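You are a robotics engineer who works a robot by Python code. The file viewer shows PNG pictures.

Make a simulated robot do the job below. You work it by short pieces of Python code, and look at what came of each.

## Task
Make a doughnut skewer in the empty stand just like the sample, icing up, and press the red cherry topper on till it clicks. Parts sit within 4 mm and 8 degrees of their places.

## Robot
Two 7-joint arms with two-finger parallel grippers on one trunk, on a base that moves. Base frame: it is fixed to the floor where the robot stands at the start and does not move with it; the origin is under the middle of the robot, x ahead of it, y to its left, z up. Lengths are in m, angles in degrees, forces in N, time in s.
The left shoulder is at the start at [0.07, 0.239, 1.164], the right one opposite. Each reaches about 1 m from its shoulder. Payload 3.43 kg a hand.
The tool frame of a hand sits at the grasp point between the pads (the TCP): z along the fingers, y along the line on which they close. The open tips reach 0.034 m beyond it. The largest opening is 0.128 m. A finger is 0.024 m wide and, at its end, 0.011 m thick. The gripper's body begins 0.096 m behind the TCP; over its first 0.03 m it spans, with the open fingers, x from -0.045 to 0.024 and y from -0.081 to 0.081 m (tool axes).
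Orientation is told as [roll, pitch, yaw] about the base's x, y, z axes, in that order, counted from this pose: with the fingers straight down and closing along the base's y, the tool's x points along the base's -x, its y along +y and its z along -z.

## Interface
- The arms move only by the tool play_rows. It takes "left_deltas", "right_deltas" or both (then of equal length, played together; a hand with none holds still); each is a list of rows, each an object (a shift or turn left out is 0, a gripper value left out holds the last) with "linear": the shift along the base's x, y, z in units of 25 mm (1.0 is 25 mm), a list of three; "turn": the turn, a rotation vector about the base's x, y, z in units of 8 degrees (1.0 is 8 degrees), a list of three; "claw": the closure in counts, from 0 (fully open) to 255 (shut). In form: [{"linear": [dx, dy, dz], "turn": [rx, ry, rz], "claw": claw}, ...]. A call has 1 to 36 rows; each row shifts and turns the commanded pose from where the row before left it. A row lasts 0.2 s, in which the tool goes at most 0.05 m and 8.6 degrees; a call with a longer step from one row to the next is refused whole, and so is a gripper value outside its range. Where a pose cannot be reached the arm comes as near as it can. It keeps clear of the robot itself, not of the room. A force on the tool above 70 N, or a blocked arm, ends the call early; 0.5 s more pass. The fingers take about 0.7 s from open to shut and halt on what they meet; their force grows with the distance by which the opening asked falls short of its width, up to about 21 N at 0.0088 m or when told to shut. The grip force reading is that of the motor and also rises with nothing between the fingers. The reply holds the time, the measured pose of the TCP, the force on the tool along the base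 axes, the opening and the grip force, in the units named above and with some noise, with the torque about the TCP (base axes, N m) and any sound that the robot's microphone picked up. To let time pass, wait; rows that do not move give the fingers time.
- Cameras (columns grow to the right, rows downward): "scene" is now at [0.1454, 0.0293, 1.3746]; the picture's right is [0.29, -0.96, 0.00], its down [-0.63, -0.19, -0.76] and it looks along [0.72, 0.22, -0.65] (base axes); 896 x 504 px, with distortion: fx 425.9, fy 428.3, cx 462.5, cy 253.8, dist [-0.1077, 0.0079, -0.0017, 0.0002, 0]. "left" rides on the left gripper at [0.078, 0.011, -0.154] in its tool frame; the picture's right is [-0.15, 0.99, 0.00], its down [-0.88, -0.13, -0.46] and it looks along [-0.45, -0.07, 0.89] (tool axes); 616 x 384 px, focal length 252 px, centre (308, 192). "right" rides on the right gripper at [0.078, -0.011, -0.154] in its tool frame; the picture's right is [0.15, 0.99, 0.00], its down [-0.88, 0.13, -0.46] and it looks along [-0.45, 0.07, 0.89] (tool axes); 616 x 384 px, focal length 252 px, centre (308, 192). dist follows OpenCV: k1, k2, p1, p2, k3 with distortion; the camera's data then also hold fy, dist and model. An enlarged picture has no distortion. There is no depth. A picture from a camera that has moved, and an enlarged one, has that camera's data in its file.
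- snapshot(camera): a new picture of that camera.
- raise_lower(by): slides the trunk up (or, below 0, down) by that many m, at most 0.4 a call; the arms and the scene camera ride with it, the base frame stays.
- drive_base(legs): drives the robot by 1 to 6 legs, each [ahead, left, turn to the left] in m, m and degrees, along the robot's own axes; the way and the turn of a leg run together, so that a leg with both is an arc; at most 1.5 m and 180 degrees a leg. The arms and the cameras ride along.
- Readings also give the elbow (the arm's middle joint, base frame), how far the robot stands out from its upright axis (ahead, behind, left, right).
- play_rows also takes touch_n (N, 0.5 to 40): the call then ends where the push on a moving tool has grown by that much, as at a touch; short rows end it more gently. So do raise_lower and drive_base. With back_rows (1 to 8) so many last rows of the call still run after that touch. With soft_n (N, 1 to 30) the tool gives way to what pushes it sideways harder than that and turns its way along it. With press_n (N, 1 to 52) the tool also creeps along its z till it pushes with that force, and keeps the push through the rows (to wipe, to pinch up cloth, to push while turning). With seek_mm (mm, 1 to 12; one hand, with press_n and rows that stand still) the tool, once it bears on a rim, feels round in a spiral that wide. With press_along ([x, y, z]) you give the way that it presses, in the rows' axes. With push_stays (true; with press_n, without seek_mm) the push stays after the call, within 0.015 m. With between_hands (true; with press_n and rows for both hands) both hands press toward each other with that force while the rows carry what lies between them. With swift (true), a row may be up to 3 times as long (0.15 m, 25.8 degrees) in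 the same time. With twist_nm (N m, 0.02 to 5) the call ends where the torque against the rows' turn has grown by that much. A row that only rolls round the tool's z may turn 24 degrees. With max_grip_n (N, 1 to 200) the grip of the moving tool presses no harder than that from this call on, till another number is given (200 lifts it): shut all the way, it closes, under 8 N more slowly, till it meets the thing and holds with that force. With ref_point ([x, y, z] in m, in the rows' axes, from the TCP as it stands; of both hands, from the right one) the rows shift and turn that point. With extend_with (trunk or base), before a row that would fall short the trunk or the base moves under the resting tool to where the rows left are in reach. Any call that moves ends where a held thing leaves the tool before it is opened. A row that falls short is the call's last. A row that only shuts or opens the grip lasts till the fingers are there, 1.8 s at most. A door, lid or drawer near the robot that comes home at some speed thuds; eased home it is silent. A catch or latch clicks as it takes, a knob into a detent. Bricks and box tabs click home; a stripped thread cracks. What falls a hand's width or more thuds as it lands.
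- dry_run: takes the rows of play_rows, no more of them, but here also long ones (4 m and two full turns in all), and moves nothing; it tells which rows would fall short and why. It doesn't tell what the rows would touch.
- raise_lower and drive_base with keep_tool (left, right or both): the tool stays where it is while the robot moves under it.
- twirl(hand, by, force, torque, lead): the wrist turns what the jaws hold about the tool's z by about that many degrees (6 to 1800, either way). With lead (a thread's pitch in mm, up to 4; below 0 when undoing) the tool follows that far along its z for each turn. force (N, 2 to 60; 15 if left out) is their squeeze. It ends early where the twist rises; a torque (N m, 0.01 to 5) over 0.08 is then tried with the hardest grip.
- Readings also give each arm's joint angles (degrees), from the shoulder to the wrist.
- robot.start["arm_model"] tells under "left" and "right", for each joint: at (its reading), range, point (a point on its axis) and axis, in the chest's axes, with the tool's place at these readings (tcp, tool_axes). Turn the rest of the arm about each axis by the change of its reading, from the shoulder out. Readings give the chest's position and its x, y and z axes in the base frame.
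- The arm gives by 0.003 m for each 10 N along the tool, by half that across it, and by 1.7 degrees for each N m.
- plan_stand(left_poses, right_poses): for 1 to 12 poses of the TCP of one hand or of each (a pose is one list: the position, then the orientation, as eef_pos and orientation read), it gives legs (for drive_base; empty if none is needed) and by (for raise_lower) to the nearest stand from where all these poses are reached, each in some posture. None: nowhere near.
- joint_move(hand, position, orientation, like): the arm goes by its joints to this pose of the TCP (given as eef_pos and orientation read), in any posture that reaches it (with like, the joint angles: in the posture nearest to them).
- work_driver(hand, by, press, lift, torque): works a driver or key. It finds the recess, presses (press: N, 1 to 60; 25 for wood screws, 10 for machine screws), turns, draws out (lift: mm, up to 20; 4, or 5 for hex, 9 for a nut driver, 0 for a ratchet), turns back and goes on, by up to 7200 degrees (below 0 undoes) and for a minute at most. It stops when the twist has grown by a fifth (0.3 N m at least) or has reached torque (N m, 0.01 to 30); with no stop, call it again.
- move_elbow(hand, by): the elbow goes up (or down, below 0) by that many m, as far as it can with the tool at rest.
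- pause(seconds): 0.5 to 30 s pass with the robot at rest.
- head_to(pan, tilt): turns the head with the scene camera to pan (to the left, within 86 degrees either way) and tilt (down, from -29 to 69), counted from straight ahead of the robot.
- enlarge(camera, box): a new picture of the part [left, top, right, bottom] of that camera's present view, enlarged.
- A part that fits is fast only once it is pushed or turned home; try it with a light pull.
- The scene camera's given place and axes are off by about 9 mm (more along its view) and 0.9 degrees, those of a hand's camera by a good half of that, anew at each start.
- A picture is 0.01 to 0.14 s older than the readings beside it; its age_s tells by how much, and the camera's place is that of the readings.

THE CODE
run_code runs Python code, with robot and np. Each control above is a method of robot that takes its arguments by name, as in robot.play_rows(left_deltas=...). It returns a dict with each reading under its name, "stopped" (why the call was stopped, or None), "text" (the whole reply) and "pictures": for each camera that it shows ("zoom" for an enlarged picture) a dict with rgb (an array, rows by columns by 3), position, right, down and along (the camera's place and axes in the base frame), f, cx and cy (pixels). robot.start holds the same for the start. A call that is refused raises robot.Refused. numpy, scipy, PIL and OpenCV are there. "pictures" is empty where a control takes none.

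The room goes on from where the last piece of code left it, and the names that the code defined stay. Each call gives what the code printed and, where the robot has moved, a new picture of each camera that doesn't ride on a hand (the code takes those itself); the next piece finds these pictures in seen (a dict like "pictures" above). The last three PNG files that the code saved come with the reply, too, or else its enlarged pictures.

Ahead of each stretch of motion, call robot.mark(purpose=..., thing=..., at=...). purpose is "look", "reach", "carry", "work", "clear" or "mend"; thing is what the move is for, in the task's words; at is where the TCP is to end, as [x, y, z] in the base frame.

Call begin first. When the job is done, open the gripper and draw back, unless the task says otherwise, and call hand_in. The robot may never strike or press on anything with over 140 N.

Request:
begin()

```text
The code runs in /workdir/runs/start0.
time: 0.0
left_eef_pos: [0.5084, 0.4241, 1.1271]
left_orientation: [-0.1, 0.1, 0.0]
left_ft_force: [0.2, 0.2, 0.3]
left_ft_torque: [-0.01, 0.0, 0.01]
left_width: 0.1281
left_finger_force: 0.1
left_joint angles: [101.3, 65.3, -72.0, 107.2, -76.1, 115.2, -134.2]
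left_elbow: [0.2719, 0.6133, 1.2133]
right_eef_pos: [0.4403, -0.0436, 1.0909]
right_orientation: [-0.1, 0.1, 0.0]
right_ft_force: [0.0, 1.2, 0.1]
right_ft_torque: [0.0, 0.03, -0.01]
right_width: 0.1281
right_finger_force: 0.0
right_joint angles: [90.1, 18.1, -61.3, 120.3, -74.6, 114.5, -74.5]
right_elbow: [0.4865, -0.3449, 1.1793]
trunk travel left (down, up): [-0.644, 0.296]
robot x, y, heading: [-0.0013, 0.001, 0.1]
stands out: [0.567, 0.299, 0.697, 0.42]
chest position: [0.0036, 0.0012, 1.1635]
chest axes: [[1.0, 0.0, -0.0038], [0.0, 1.0, -0.0015], [0.0038, 0.0015, 1.0]]
head pan, tilt: [16.8, 40.6]
at 0 s; pictures: scene
```

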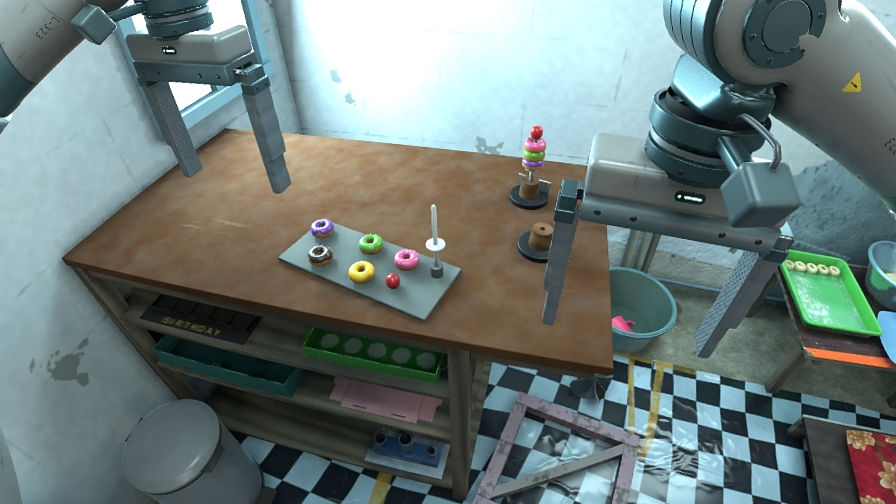

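```python
from PIL import Image
print(robot.start.keys())
p=robot.start['pictures']['scene']
print({k:v for k,v in p.items() if k!='rgb'})
print(robot.start['arm_model'])
zs={}
for n,b in dict(sample=[480,115,590,215],tray=[270,195,470,325],stand=[490,200,590,275]).items():
    r=robot.enlarge(camera='scene',box=b)
    zs[n]=r['pictures']['zoom']
    print(r['text'], {k:v for k,v in zs[n].items() if k!='rgb'}, zs[n]['rgb'].shape)
```

```text
dict_keys(['stopped', 'text', 'time', 'left_eef_pos', 'left_orientation', 'left_ft_force', 'left_ft_torque', 'left_width', 'left_finger_force', 'left_joint angles', 'left_elbow', 'right_eef_pos', 'right_orientation', 'right_ft_force', 'right_ft_torque', 'right_width', 'right_finger_force', 'right_joint angles', 'right_elbow', 'trunk travel left (down, up)', 'robot x, y, heading', 'stands out', 'chest position', 'chest axes', 'head pan, tilt', 'pictures', 'arm_model'])
{'position': array([0.1454, 0.0293, 1.3746]), 'right': array([ 2.896e-01, -9.572e-01,  3.000e-04]), 'down': array([-0.6263, -0.1897, -0.7562]), 'along': array([ 0.7238,  0.2188, -0.6544]), 'f': 425.9, 'cx': 462.5, 'cy': 253.8, 'fy': 428.3, 'dist': array([-0.1077,  0.0079, -0.0017,  0.0002,  0.    ]), 'model': 'radial', 'age_s': 0.036}
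{'left': {'at': [101.35, 65.33, -71.96, 107.2, -76.14, 115.25, -134.23], 'range': [[-66.0, 170.0], [-23.0, 147.0], [-147.0, 147.0], [2.0, 144.0], [-164.0, 164.0], [-115.0, 115.0], [-172.0, 172.0]], 'point': [[0.0656, 0.1616, 0.0008], [0.0656, 0.2377, 0.001], [0.1181, 0.3545, 0.0119], [0.2664, 0.614, 0.0529], [0.3544, 0.5686, 0.1064], [0.4982, 0.4202, 0.2048], [0.4986, 0.4203, 0.1498]], 'axis': [[0.0, -1.0, -0.0015], [-0.2005, -0.0014, 0.9797], [-0.409, -0.9086, -0.085], [0.4663, -0.128, -0.8753], [-0.6284, 0.6485, -0.4296], [0.7162, 0.6979, 0.0059], [-0.0066, -0.0017, 1.0]], 'slides': [False, False, False, False, False, False, False], 'tcp': [0.4998, 0.4206, -0.0312], 'tool_axes': [[-1.0, -0.0005, -0.0066], [-0.0005, 1.0, 0.0017], [0.0066, 0.0017, -1.0]]}, 'right': {'at': [90.13, 18.14, -61.27, 120.28, -74.58, 114.52, -74.48], 'range': [[-66.0, 170.0], [-23.0, 147.0], [-147.0, 147.0], [2.0, 144.0], [-164.0, 164.0], [-115.0, 115.0], [-172.0, 172.0]], 'point': [[0.0656, -0.165, 0.0004], [0.0656, -0.2411, 0.0003], [0.1877, -0.2812, 0.0009], [0.4815, -0.3473, 0.0183], [0.4862, -0.2481, 0.0711], [0.4299, -0.0476, 0.1661], [0.4303, -0.0475, 0.1111]], 'axis': [[0.0, -1.0, -0.0015], [0.0061, 0.0015, -1.0], [0.9503, -0.3113, 0.0053], [-0.155, -0.4581, 0.8753], [-0.2459, 0.876, 0.4149], [-0.9636, -0.2673, -0.0067], [0.0065, 0.0017, -1.0]], 'slides': [False, False, False, False, False, False, False], 'tcp': [0.4315, -0.0471, -0.0699], 'tool_axes': [[-1.0, 0.0002, -0.0065], [0.0002, 1.0, 0.0017], [0.0065, 0.0017, -1.0]]}}
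4.95 times; it has an f, cx and cy of its own {'position': array([0.1454, 0.0293, 1.3746]), 'right': array([ 2.896e-01, -9.572e-01,  3.000e-04]), 'down': array([-0.6263, -0.1897, -0.7562]), 'along': array([ 0.7238,  0.2188, -0.6544]), 'f': 2108.7, 'cx': 82.3, 'cy': 696.6, 'age_s': 0.036} (506, 896, 3)
3.81 times; it has an f, cx and cy of its own {'position': array([0.1454, 0.0293, 1.3746]), 'right': array([ 2.896e-01, -9.572e-01,  3.000e-04]), 'down': array([-0.6263, -0.1897, -0.7562]), 'along': array([ 0.7238,  0.2188, -0.6544]), 'f': 1622.8, 'cx': 810.5, 'cy': 227.7, 'age_s': 0.036} (506, 896, 3)
6.71 times; it has an f, cx and cy of its own {'position': array([0.1454, 0.0293, 1.3746]), 'right': array([ 2.896e-01, -9.572e-01,  3.000e-04]), 'down': array([-0.6263, -0.1897, -0.7562]), 'along': array([ 0.7238,  0.2188, -0.6544]), 'f': 2856.6, 'cx': -76.3, 'cy': 362.1, 'age_s': 0.036} (506, 896, 3)
at 0 s; pictures: 002_zoom.png, 003_zoom.png, 004_zoom.png
```

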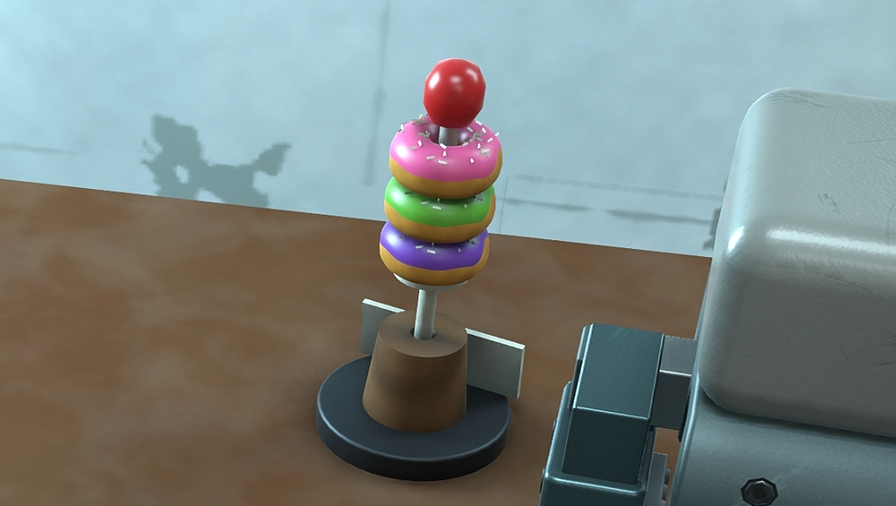

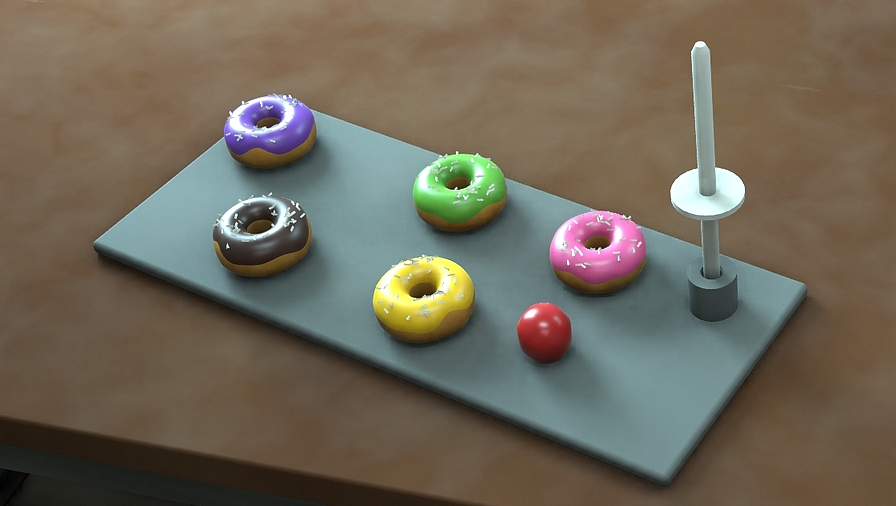

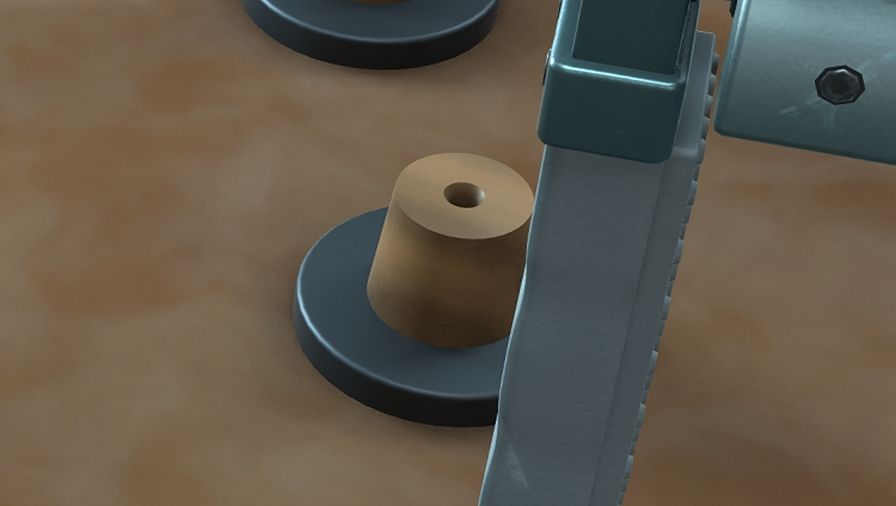

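```python
def snap(c,name=None,up=1):
    r=robot.snapshot(camera=c); p=r['pictures'][c]
    if name:
        im=Image.fromarray(p['rgb']); 
        if up!=1: im=im.resize((int(im.width*up),int(im.height*up)),Image.LANCZOS)
        im.save(name+'.png')
    return p
def info(p): print({k:v for k,v in p.items() if k!='rgb'})
L0=snap('left','L0',2); R0=snap('right','R0',2)
info(L0);info(R0)
```

```text
{'position': array([0.4322, 0.4363, 1.2809]), 'right': array([ 0.1458,  0.9893, -0.0025]), 'down': array([ 0.8812, -0.1287,  0.4548]), 'along': array([ 0.4497, -0.0685, -0.8906]), 'f': 251.6, 'cx': 308.0, 'cy': 192.0, 'age_s': 0.036}
{'position': array([ 0.3613, -0.0555,  1.2453]), 'right': array([-0.1464,  0.9893, -0.0012]), 'down': array([0.8815, 0.131 , 0.4537]), 'along': array([ 0.449 ,  0.0654, -0.8911]), 'f': 251.6, 'cx': 308.0, 'cy': 192.0, 'age_s': 0.028}
at 0 s; pictures: L0.png, R0.png
```

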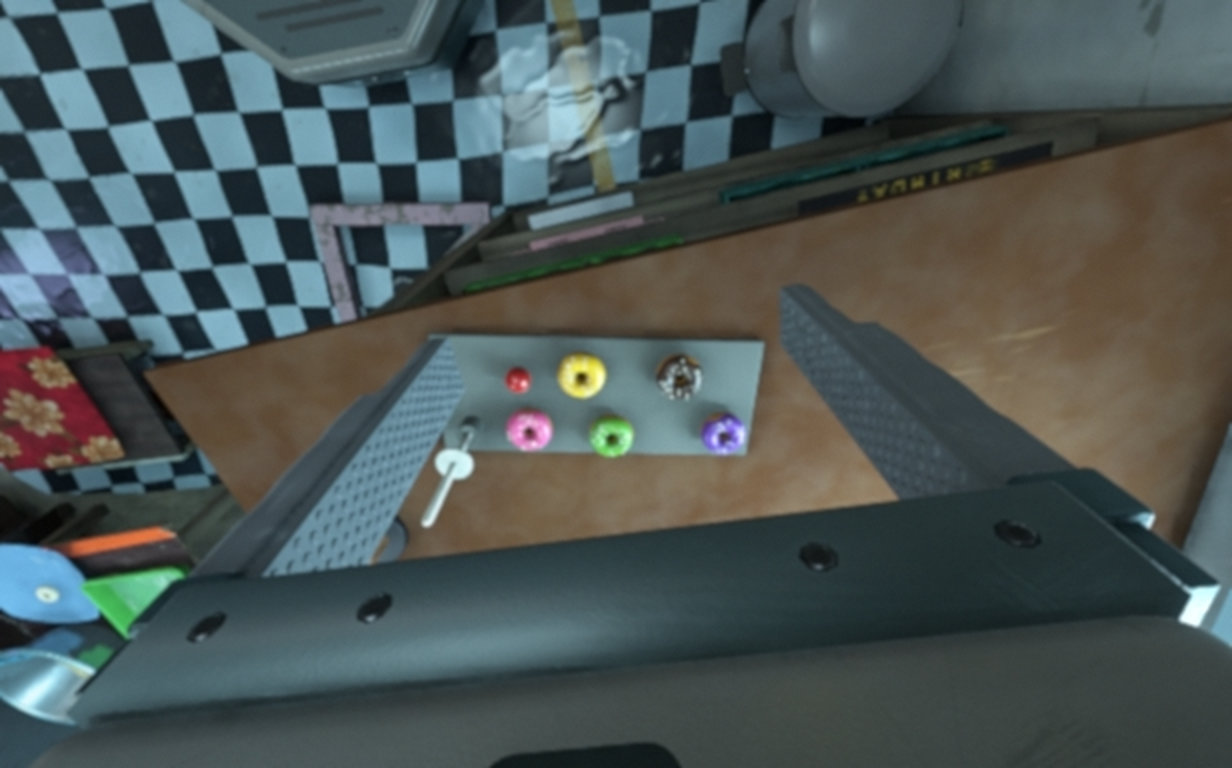

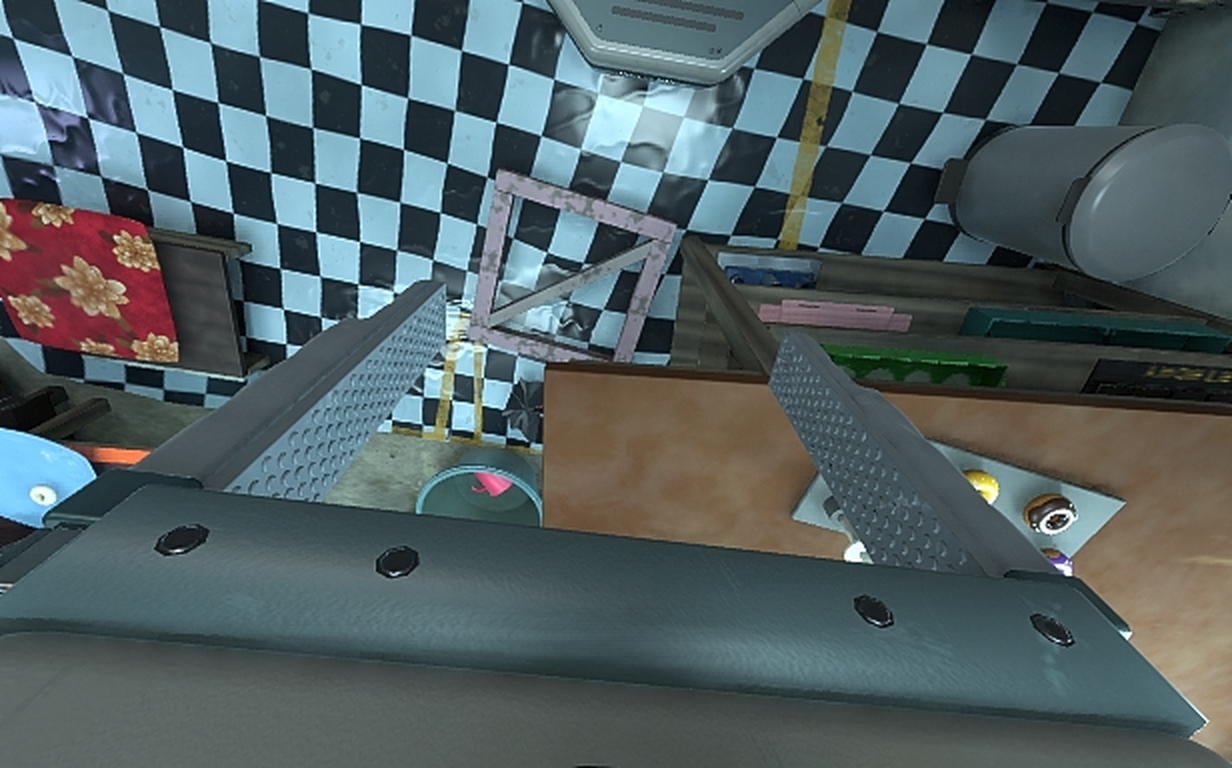

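```python
def zoom(c,b,name=None):
    r=robot.enlarge(camera=c,box=[int(x) for x in b]); p=r['pictures']['zoom']
    if name: Image.fromarray(p['rgb']).save(name+'.png')
    return p
zL=zoom('left',[195,155,395,280],'zL'); info(zL); print(zL['rgb'].shape)
zR=zoom('right',[385,195,575,305],'zR'); info(zR)
zS=zoom('scene',[400,195,480,285],'zS'); info(zS)
```

```text
{'position': array([0.4322, 0.4363, 1.2809]), 'right': array([ 0.1458,  0.9893, -0.0025]), 'down': array([ 0.8812, -0.1287,  0.4548]), 'along': array([ 0.4497, -0.0685, -0.8906]), 'f': 772.8, 'cx': 347.9, 'cy': 113.7, 'age_s': 0.036}
(384, 616, 3)
{'position': array([ 0.3613, -0.0555,  1.2453]), 'right': array([-0.1464,  0.9893, -0.0012]), 'down': array([0.8815, 0.131 , 0.4537]), 'along': array([ 0.449 ,  0.0654, -0.8911]), 'f': 815.6, 'cx': -249.6, 'cy': 4.0, 'age_s': 0.028}
{'position': array([0.1454, 0.0293, 1.3746]), 'right': array([ 2.896e-01, -9.572e-01,  3.000e-04]), 'down': array([-0.6263, -0.1897, -0.7562]), 'along': array([ 0.7238,  0.2188, -0.6544]), 'f': 2397.4, 'cx': 575.2, 'cy': 330.4, 'age_s': 0.036}
at 0 s; pictures: zL.png, zR.png, zS.png
```

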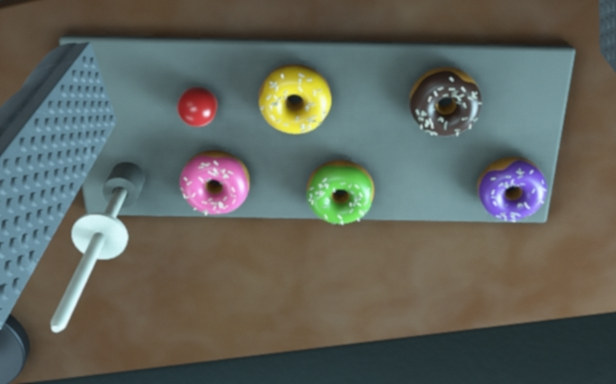

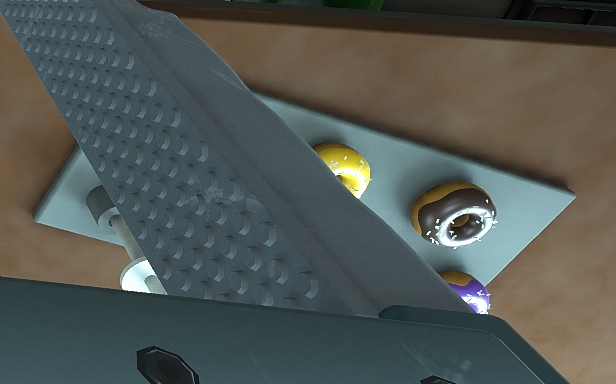

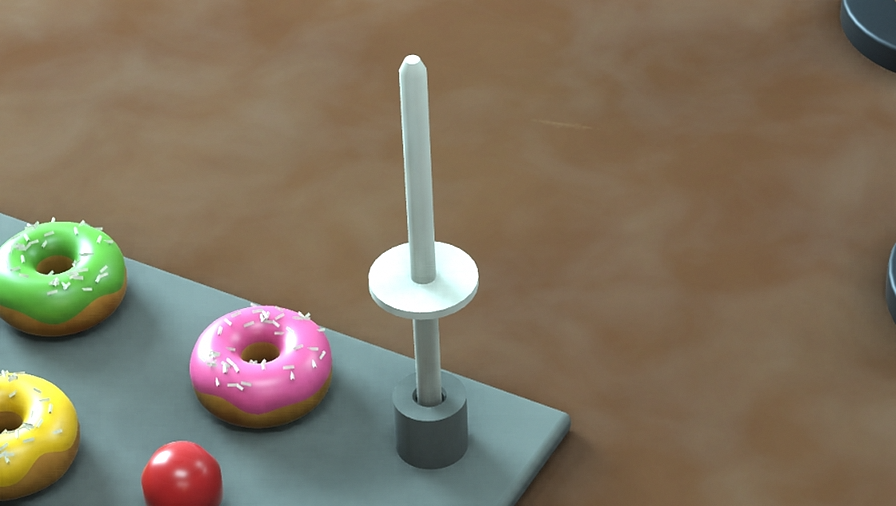

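```python
import cv2
from scipy.spatial.transform import Rotation as Rot
def ray(p,u,v):
    if 'dist' in p:
        K=np.array([[p['f'],0,p['cx']],[0,p['fy'],p['cy']],[0,0,1]])
        x,y=cv2.undistortPoints(np.array([[[u,v]]],float),K,np.array(p['dist']))[0,0]
    else:
        x=(u-p['cx'])/p['f']; y=(v-p['cy'])/p['f']
    d=p['along']+x*p['right']+y*p['down']
    return np.array(p['position']),d/np.linalg.norm(d)
def tri(*obs):
    A=np.zeros((3,3));b=np.zeros(3);rs=[ray(*o) for o in obs]
    for o,d in rs:
        M=np.eye(3)-np.outer(d,d);A+=M;b+=M@o
    X=np.linalg.solve(A,b)
    return X.round(4),[round(1000*np.linalg.norm(np.cross(X-o,d)),1) for o,d in rs]
def onz(p,u,v,z):
    o,d=ray(p,u,v); return (o+d*(z-o[2])/d[2]).round(4)
def proj(p,X):
    d=np.array(X)-p['position']; z=d@p['along']
    return np.array([p['cx']+p['f']*(d@p['right'])/z,p['cy']+p['f']*(d@p['down'])/z]).T
T=zs['tray']
print('tray FL',tri((T,94,243),(zL,575,48),(zR,576,195)))
print('tray FR',tri((T,667,481),(zL,60,40)))
print('tray BR',tri((T,806,286),(zR,33,217)))
print('brown',tri((T,262,218),(zL,446,106),(zR,461,220)))
print('purple',tri((T,269,115),(zL,514,195)))
print('green',tri((T,459,176),(zL,341,198)))
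print('pink',tri((T,598,235),(zL,213,187)))
print('yellow',tri((T,423,283),(zL,295,103)))
print('cherry',tri((T,544,332),(zL,197,107)))
print('tip',tri((zS,413,60),(zL,57,328)))
print('disc',tri((zS,424,276),(zL,99,238)))
print('holder top',tri((zS,430,396),(zL,122,184),(zR,109,215)))
print('table corner', tri((p,612,369),(R0,546/2,370/2),(L0,144/2,374/2)))
```

```text
tray FL (array([0.6409, 0.5566, 0.8152]), [np.float64(9.9), np.float64(3.5), np.float64(6.9)])
tray FR (array([0.5842, 0.2266, 0.8153]), [np.float64(3.6), np.float64(3.6)])
tray BR (array([0.7357, 0.2085, 0.7929]), [np.float64(5.9), np.float64(5.9)])
brown (array([0.6609, 0.4677, 0.8355]), [np.float64(9.5), np.float64(2.3), np.float64(7.8)])
purple (array([0.7195, 0.5015, 0.859 ]), [np.float64(0.2), np.float64(0.2)])
green (array([0.7119, 0.3892, 0.8496]), [np.float64(0.5), np.float64(0.5)])
pink (array([0.6941, 0.3056, 0.8453]), [np.float64(0.7), np.float64(0.7)])
yellow (array([0.6385, 0.3716, 0.8462]), [np.float64(1.0), np.float64(1.0)])
cherry (array([0.6359, 0.3078, 0.8355]), [np.float64(2.4), np.float64(2.4)])
tip (array([0.6902, 0.2441, 0.9737]), [np.float64(0.7), np.float64(0.7)])
disc (array([0.6897, 0.2433, 0.8935]), [np.float64(0.7), np.float64(0.7)])
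holder top (array([0.6941, 0.2401, 0.8295]), [np.float64(8.6), np.float64(2.4), np.float64(7.1)])
table corner (array([ 0.5848, -0.0918,  0.7996]), [np.float64(3.5), np.float64(3.9), np.float64(5.9)])
at 0 s; pictures: none, as the robot has not moved
```

```python
def projd(p,X):
    d=np.array(X)-p['position']; z=d@p['along']; x=d@p['right']/z; y=d@p['down']/z
    if 'dist' in p:
        k1,k2,p1,p2,k3=p['dist']; r2=x*x+y*y; s=1+k1*r2+k2*r2*r2
        xd=x*s+2*p1*x*y+p2*(r2+2*x*x); yd=y*s+p1*(r2+2*y*y)+2*p2*x*y
        return np.array([p['cx']+p['f']*xd,p['cy']+p['fy']*yd])
    return np.array([p['cx']+p['f']*x,p['cy']+p['f']*y])
def zat(c,full,X,k=6,name=None):
    u,v=projd(full,X); H,W=full['rgb'].shape[:2]; w=W/k/2;h=H/k/2
    u=min(max(u,w),W-w);v=min(max(v,h),H-h)
    return zoom(c,[round(u-w),round(v-h),round(u+w),round(v+h)],name)
def mosaic(ps,name,cols=2):
    ims=[q['rgb'] if isinstance(q,dict) else q for q in ps]; H=max(i.shape[0] for i in ims);W=max(i.shape[1] for i in ims)
    rows=(len(ims)+cols-1)//cols; M=np.zeros((rows*H,cols*W,3),np.uint8)
    for i,im in enumerate(ims): M[i//cols*H:i//cols*H+im.shape[0],i%cols*W:i%cols*W+im.shape[1]]=im
    Image.fromarray(M).save(name+'.png')
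S0=robot.start['pictures']['scene']
G=dict(purple=[.7195,.5015,.85],green=[.7119,.3892,.845],pink=[.694,.3056,.84],cherry=[.636,.308,.8355],yellow=[.6385,.3716,.84],brown=[.652,.465,.845],skew=[.69,.2435,.91])
V0={n:zat('left',L0,X) for n,X in G.items()}
V0['skew2']=zat('left',L0,[.69,.2435,.91],4.5)
VS={n:zat('scene',S0,X,10 if n!='skew' else 6) for n,X in G.items()}
mosaic([V0[n] for n in ['purple','green','pink','cherry','skew','brown']],'m0')
mosaic([VS[n] for n in ['purple','green','pink','cherry']],'ms')
zsam=zoom('scene',[505,120,565,180],'zsam')
def rows_to(p0,yaw0,p1,yaw1,n):
    return [dict(linear=list((np.array(p1)-p0)/n/.025),turn=[0,0,(yaw1-yaw0)/n/8]) for _ in range(n)]
for yaw in (0,30,60):
    pts=[([.5084,.4241,1.1271],0),([.69,.243,1.03],yaw),([.69,.243,.945],yaw),([.69,.243,1.01],yaw),([.79,.04,1.01],yaw),([.79,.04,.95],yaw),([.79,.04,1.04],yaw),([.72,.5,.98],yaw),([.72,.5,.86],yaw)]
    rows=sum([rows_to(np.array(a[0]),a[1],b[0],b[1],3) for a,b in zip(pts,pts[1:])],[])
    print(yaw,robot.dry_run(left_deltas=rows)['text'])
```

```text
0 every row is in reach
30 every row is in reach
60 every row is in reach
at 0 s; pictures: scene, m0.png, ms.png, zsam.png
```

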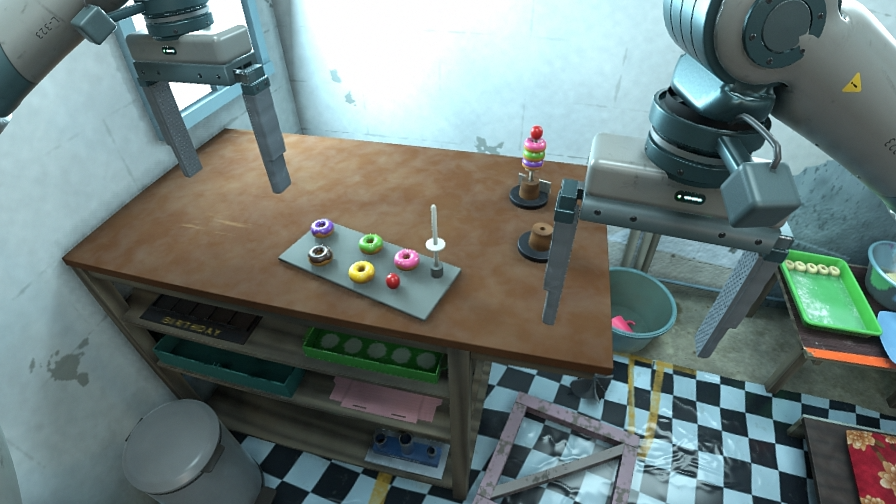

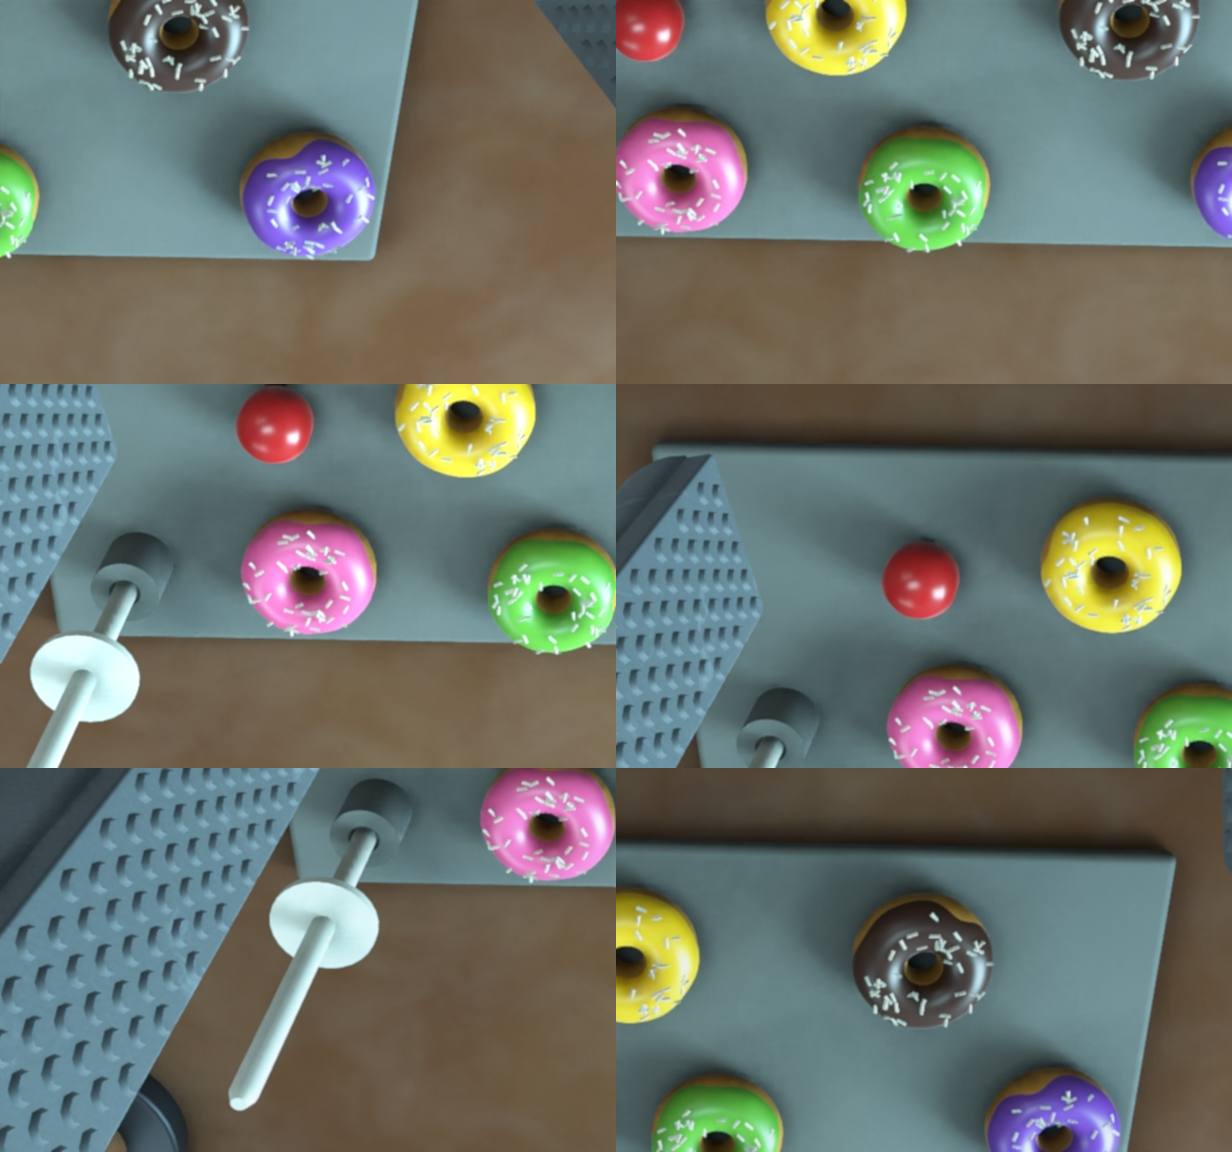

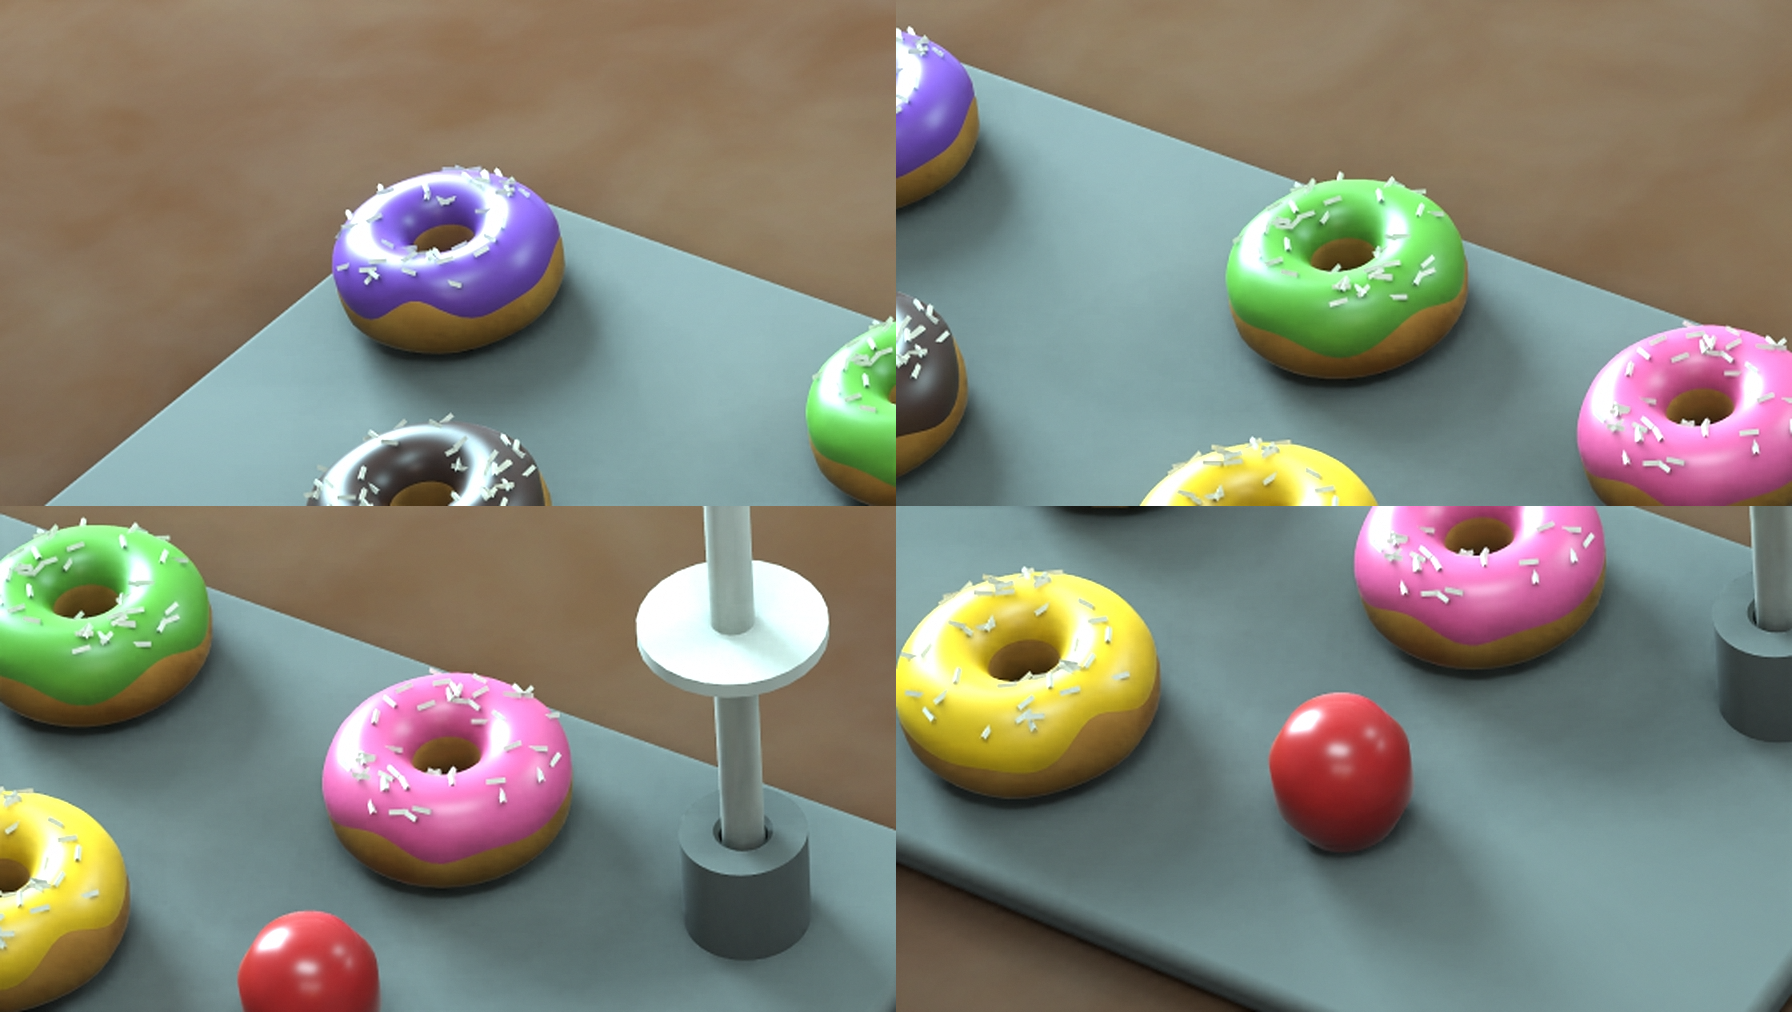

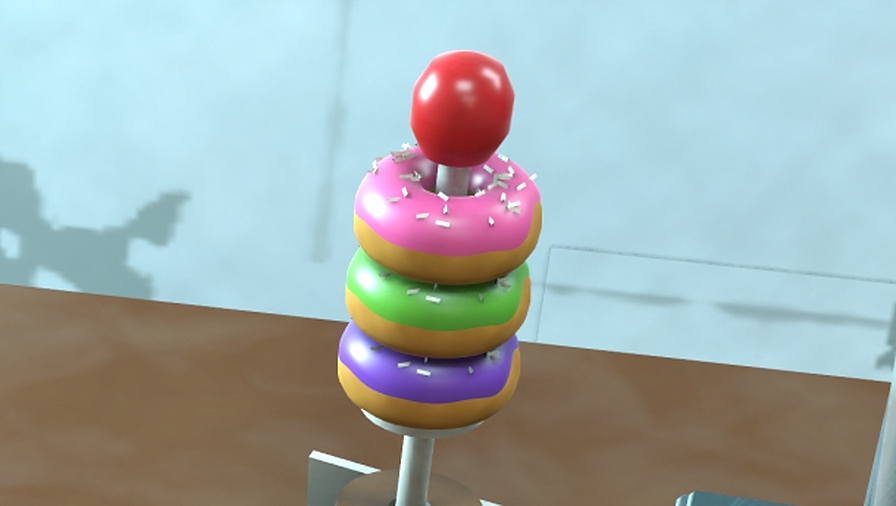

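```python
F0a=zoom('left',[180,150,283,214]); F0b=zoom('left',[350,125,453,189])
from scipy.interpolate import CubicSpline
R_DOWN=np.diag([-1.,1,-1])
def Rtool(ori): return Rot.from_euler('xyz',ori,degrees=True).as_matrix()@R_DOWN
st=dict(robot.start)
def claw(w): return int(round(np.clip(255*(1-w/0.128),0,255)))
def show(r):
    print('stopped:',r['stopped'],'| t',r['time'],'pos',r['left_eef_pos'],'ori',r['left_orientation'],'F',r['left_ft_force'],'T',r['left_ft_torque'],'w',r['left_width'],'gf',r['left_finger_force'],'chest',r['chest position'])
    for l in r['text'].split('\n'):
        if not any(l.startswith(k) for k in ('time','left_','right_','trunk','robot x','stands','chest','head')): print('   >',l)
def play(rows,**kw):
    global st
    r=robot.play_rows(left_deltas=rows,**kw); st=r; show(r); return r
def pathrows(wps,ori=None,w=None,v=0.035,blend=0.04,nmin=3,wspan=(0,1),p0=None):
    # polyline with rounded corners, eased at both ends; v = top step per row
    P=[np.array(st['left_eef_pos'] if p0 is None else p0,float)]+[np.array(q,float) for q in wps]
    pts=[P[0]]
    for a,b,c in zip(P,P[1:],P[2:]):
        d=min(blend,np.linalg.norm(b-a)/2,np.linalg.norm(c-b)/2)
        s=b+(a-b)/np.linalg.norm(a-b)*d; e=b+(c-b)/np.linalg.norm(c-b)*d
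        pts+=[(1-t)**2*s+2*t*(1-t)*b+t*t*e for t in np.linspace(0,1,12)]
    pts=np.array(pts+[P[-1]]); S=np.r_[0,np.cumsum(np.linalg.norm(np.diff(pts,axis=0),axis=1)+1e-9)]
    rv=np.zeros(3) if ori is None else Rot.from_matrix(Rtool(ori)@Rtool(st['left_orientation']).T).as_rotvec(degrees=True)
    n=nmin
    while True:
        k=np.arange(n); wt=np.minimum(1,np.minimum((k+1)/3,(n-k)/3.5)); wt/=wt.sum()
        if wt.max()*S[-1]<=v and wt.max()*np.linalg.norm(rv)<=7: break
        n+=1
    f=np.r_[0,np.cumsum(wt)]; Q=np.stack([np.interp(f*S[-1],S,pts[:,i]) for i in range(3)],1)
    rows=[]
    for i in range(n):
        row=dict(linear=[float(x) for x in (Q[i+1]-Q[i])/.025],turn=[float(x) for x in rv*wt[i]/8])
        if w is not None and f[i+1]>wspan[0]:
            g=min(1,(f[i+1]-wspan[0])/(wspan[1]-wspan[0])); row['claw']=claw(st['left_width']+(w-st['left_width'])*g)
        rows.append(row)
    return rows
YAW=25
robot.mark(purpose='reach',thing='skewer',at=[0.69,0.243,0.95])
r=play(pathrows([[0.672,0.261,1.065],[0.69,0.243,1.03]],ori=[0,0,YAW],w=0.044))
st1=r; print(r['text'])
L1=snap('left','L1',2); S1=snap('scene')
mosaic([F0a,F0b],'F0')
```

```text
stopped: None | t 3.5 pos [0.6875, 0.2419, 1.032] ori [0.3, 0.2, 25.2] F [0.1, 0.3, 1.1] T [-0.03, 0.01, -0.01] w 0.0442 gf 0.1 chest [0.0052, 0.0012, 1.166]
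   > left joints allow a turn about the tool's z of: [60.0, -280.0]
time: 3.5
left_eef_pos: [0.6875, 0.2419, 1.032]
left_orientation: [0.3, 0.2, 25.2]
left_ft_force: [0.1, 0.3, 1.1]
left_ft_torque: [-0.03, 0.01, -0.01]
left_width: 0.0442
left_finger_force: 0.1
left_joint angles: [99.9, 35.6, -90.1, 82.2, -83.0, 96.8, -107.9]
left_elbow: [0.4335, 0.4627, 1.227]
right_eef_pos: [0.4401, -0.0438, 1.0906]
right_orientation: [-0.1, 0.1, 0.0]
right_ft_force: [0.6, -0.1, -0.8]
right_ft_torque: [0.0, 0.03, 0.04]
right_width: 0.1281
right_finger_force: 0.1
right_joint angles: [90.1, 18.0, -61.4, 120.4, -74.6, 114.5, -74.3]
right_elbow: [0.4842, -0.3448, 1.1807]
left joints allow a turn about the tool's z of: [60.0, -280.0]
trunk travel left (down, up): [-0.644, 0.296]
robot x, y, heading: [-0.0013, 0.001, 0.1]
stands out: [0.744, 0.299, 0.537, 0.42]
chest position: [0.0052, 0.0012, 1.166]
chest axes: [[1.0, 0.0, -0.0045], [0.0, 1.0, -0.0007], [0.0045, 0.0007, 1.0]]
head pan, tilt: [16.8, 40.6]
at 4 s; pictures: scene, L1.png, F0.png
```

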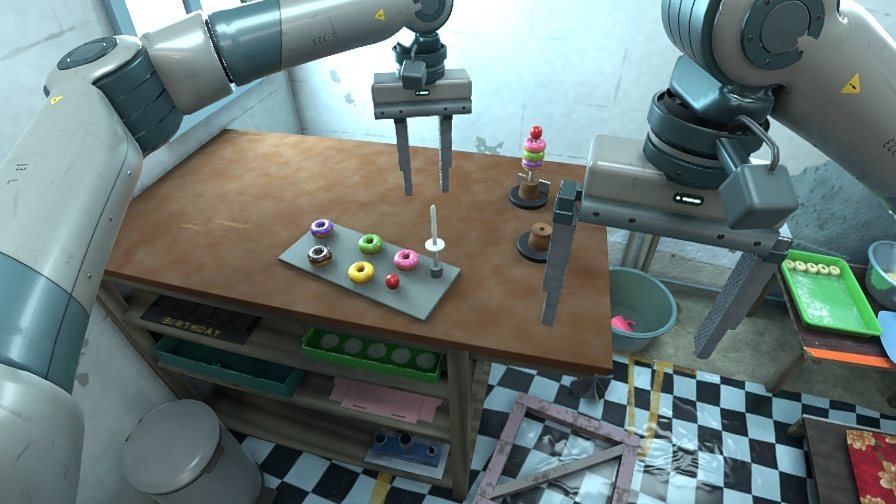

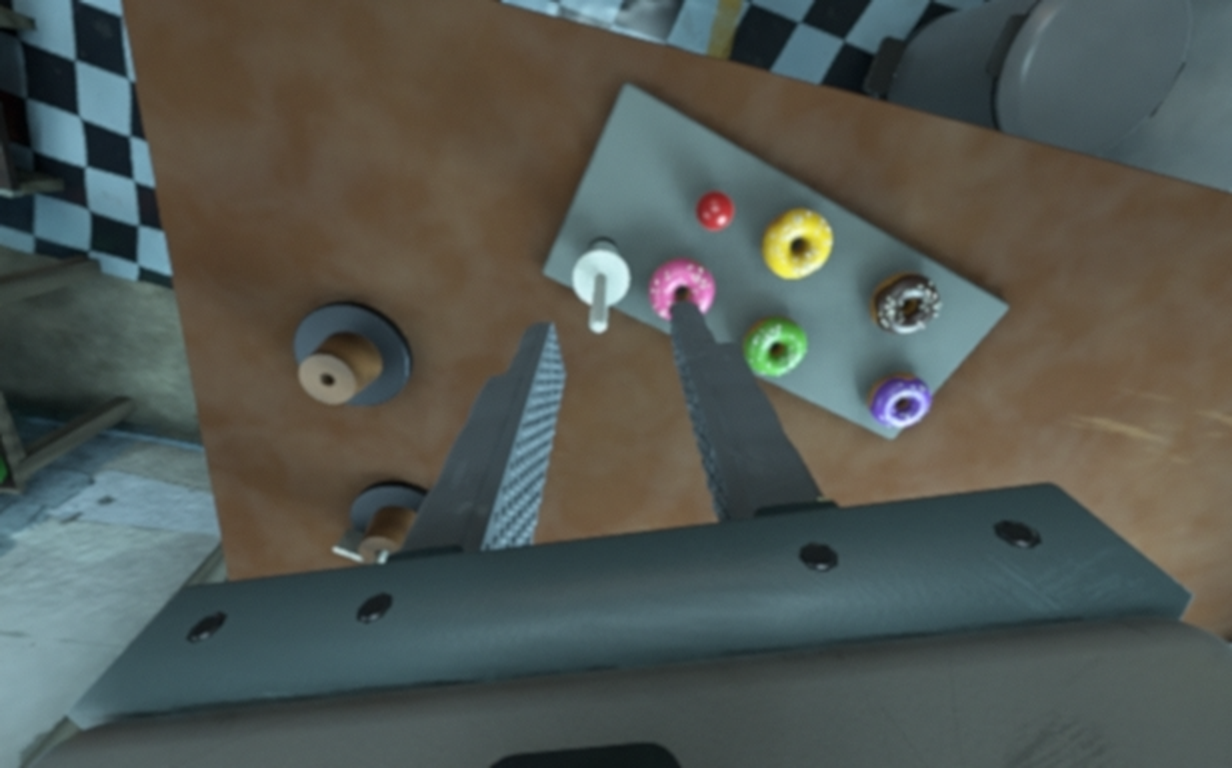

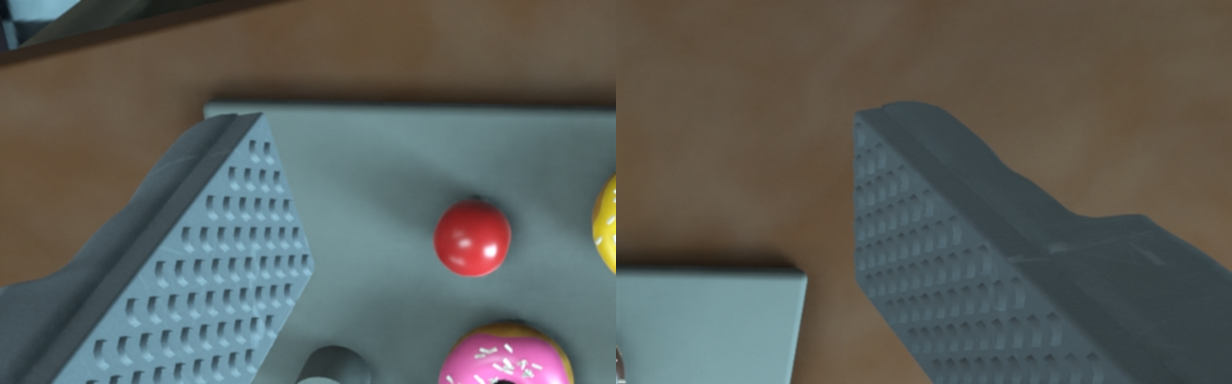

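```python
def zpx(c,u,v,k=6,name=None):
    W,H=(896,504) if c=='scene' else (616,384); w=W/k/2;h=H/k/2
    u=min(max(u,w),W-w);v=min(max(v,h),H-h)
    return zoom(c,[round(u-w),round(v-h),round(u+w),round(v+h)],name)
V1={n:zpx('left',*uv) for n,uv in dict(skew=(301,143),stand=(175,178),cherry=(375,118),green=(375,160),purple=(450,198),brown=(462,150),fing=(310,168),trayFR=(315,50),sam=(195,260)).items()}
mosaic([V1[n] for n in ['skew','stand','cherry','green','purple','brown','fing','trayFR']],'m1')
VS1={n:zpx('scene',*uv) for n,uv in dict(fing=(428,185,8),skew=(435,242,6),stand=(538,240,10)).items()}
mosaic([VS1[n] for n in ['fing','skew','stand']],'ms1')
info(L1);info(V1['skew']);info(S1)
```

```text
{'position': array([0.6153, 0.2191, 1.1857]), 'right': array([-0.2896,  0.9571,  0.0036]), 'down': array([0.8538, 0.2566, 0.4529]), 'along': array([ 0.4326,  0.1343, -0.8915]), 'f': 251.6, 'cx': 308.0, 'cy': 192.0, 'age_s': 0.036}
{'position': array([0.6153, 0.2191, 1.1857]), 'right': array([-0.2896,  0.9571,  0.0036]), 'down': array([0.8538, 0.2566, 0.4529]), 'along': array([ 0.4326,  0.1343, -0.8915]), 'f': 1509.3, 'cx': 350.0, 'cy': 486.0, 'age_s': 0.036}
{'position': array([0.1465, 0.0283, 1.3753]), 'right': array([ 2.896e-01, -9.572e-01, -6.000e-04]), 'down': array([-0.6268, -0.1891, -0.7558]), 'along': array([ 0.7233,  0.2193, -0.6548]), 'f': 425.9, 'cx': 462.5, 'cy': 253.8, 'fy': 428.3, 'dist': array([-0.1077,  0.0079, -0.0017,  0.0002,  0.    ]), 'model': 'radial', 'age_s': 0.035}
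at 4 s; pictures: m1.png, ms1.png
```

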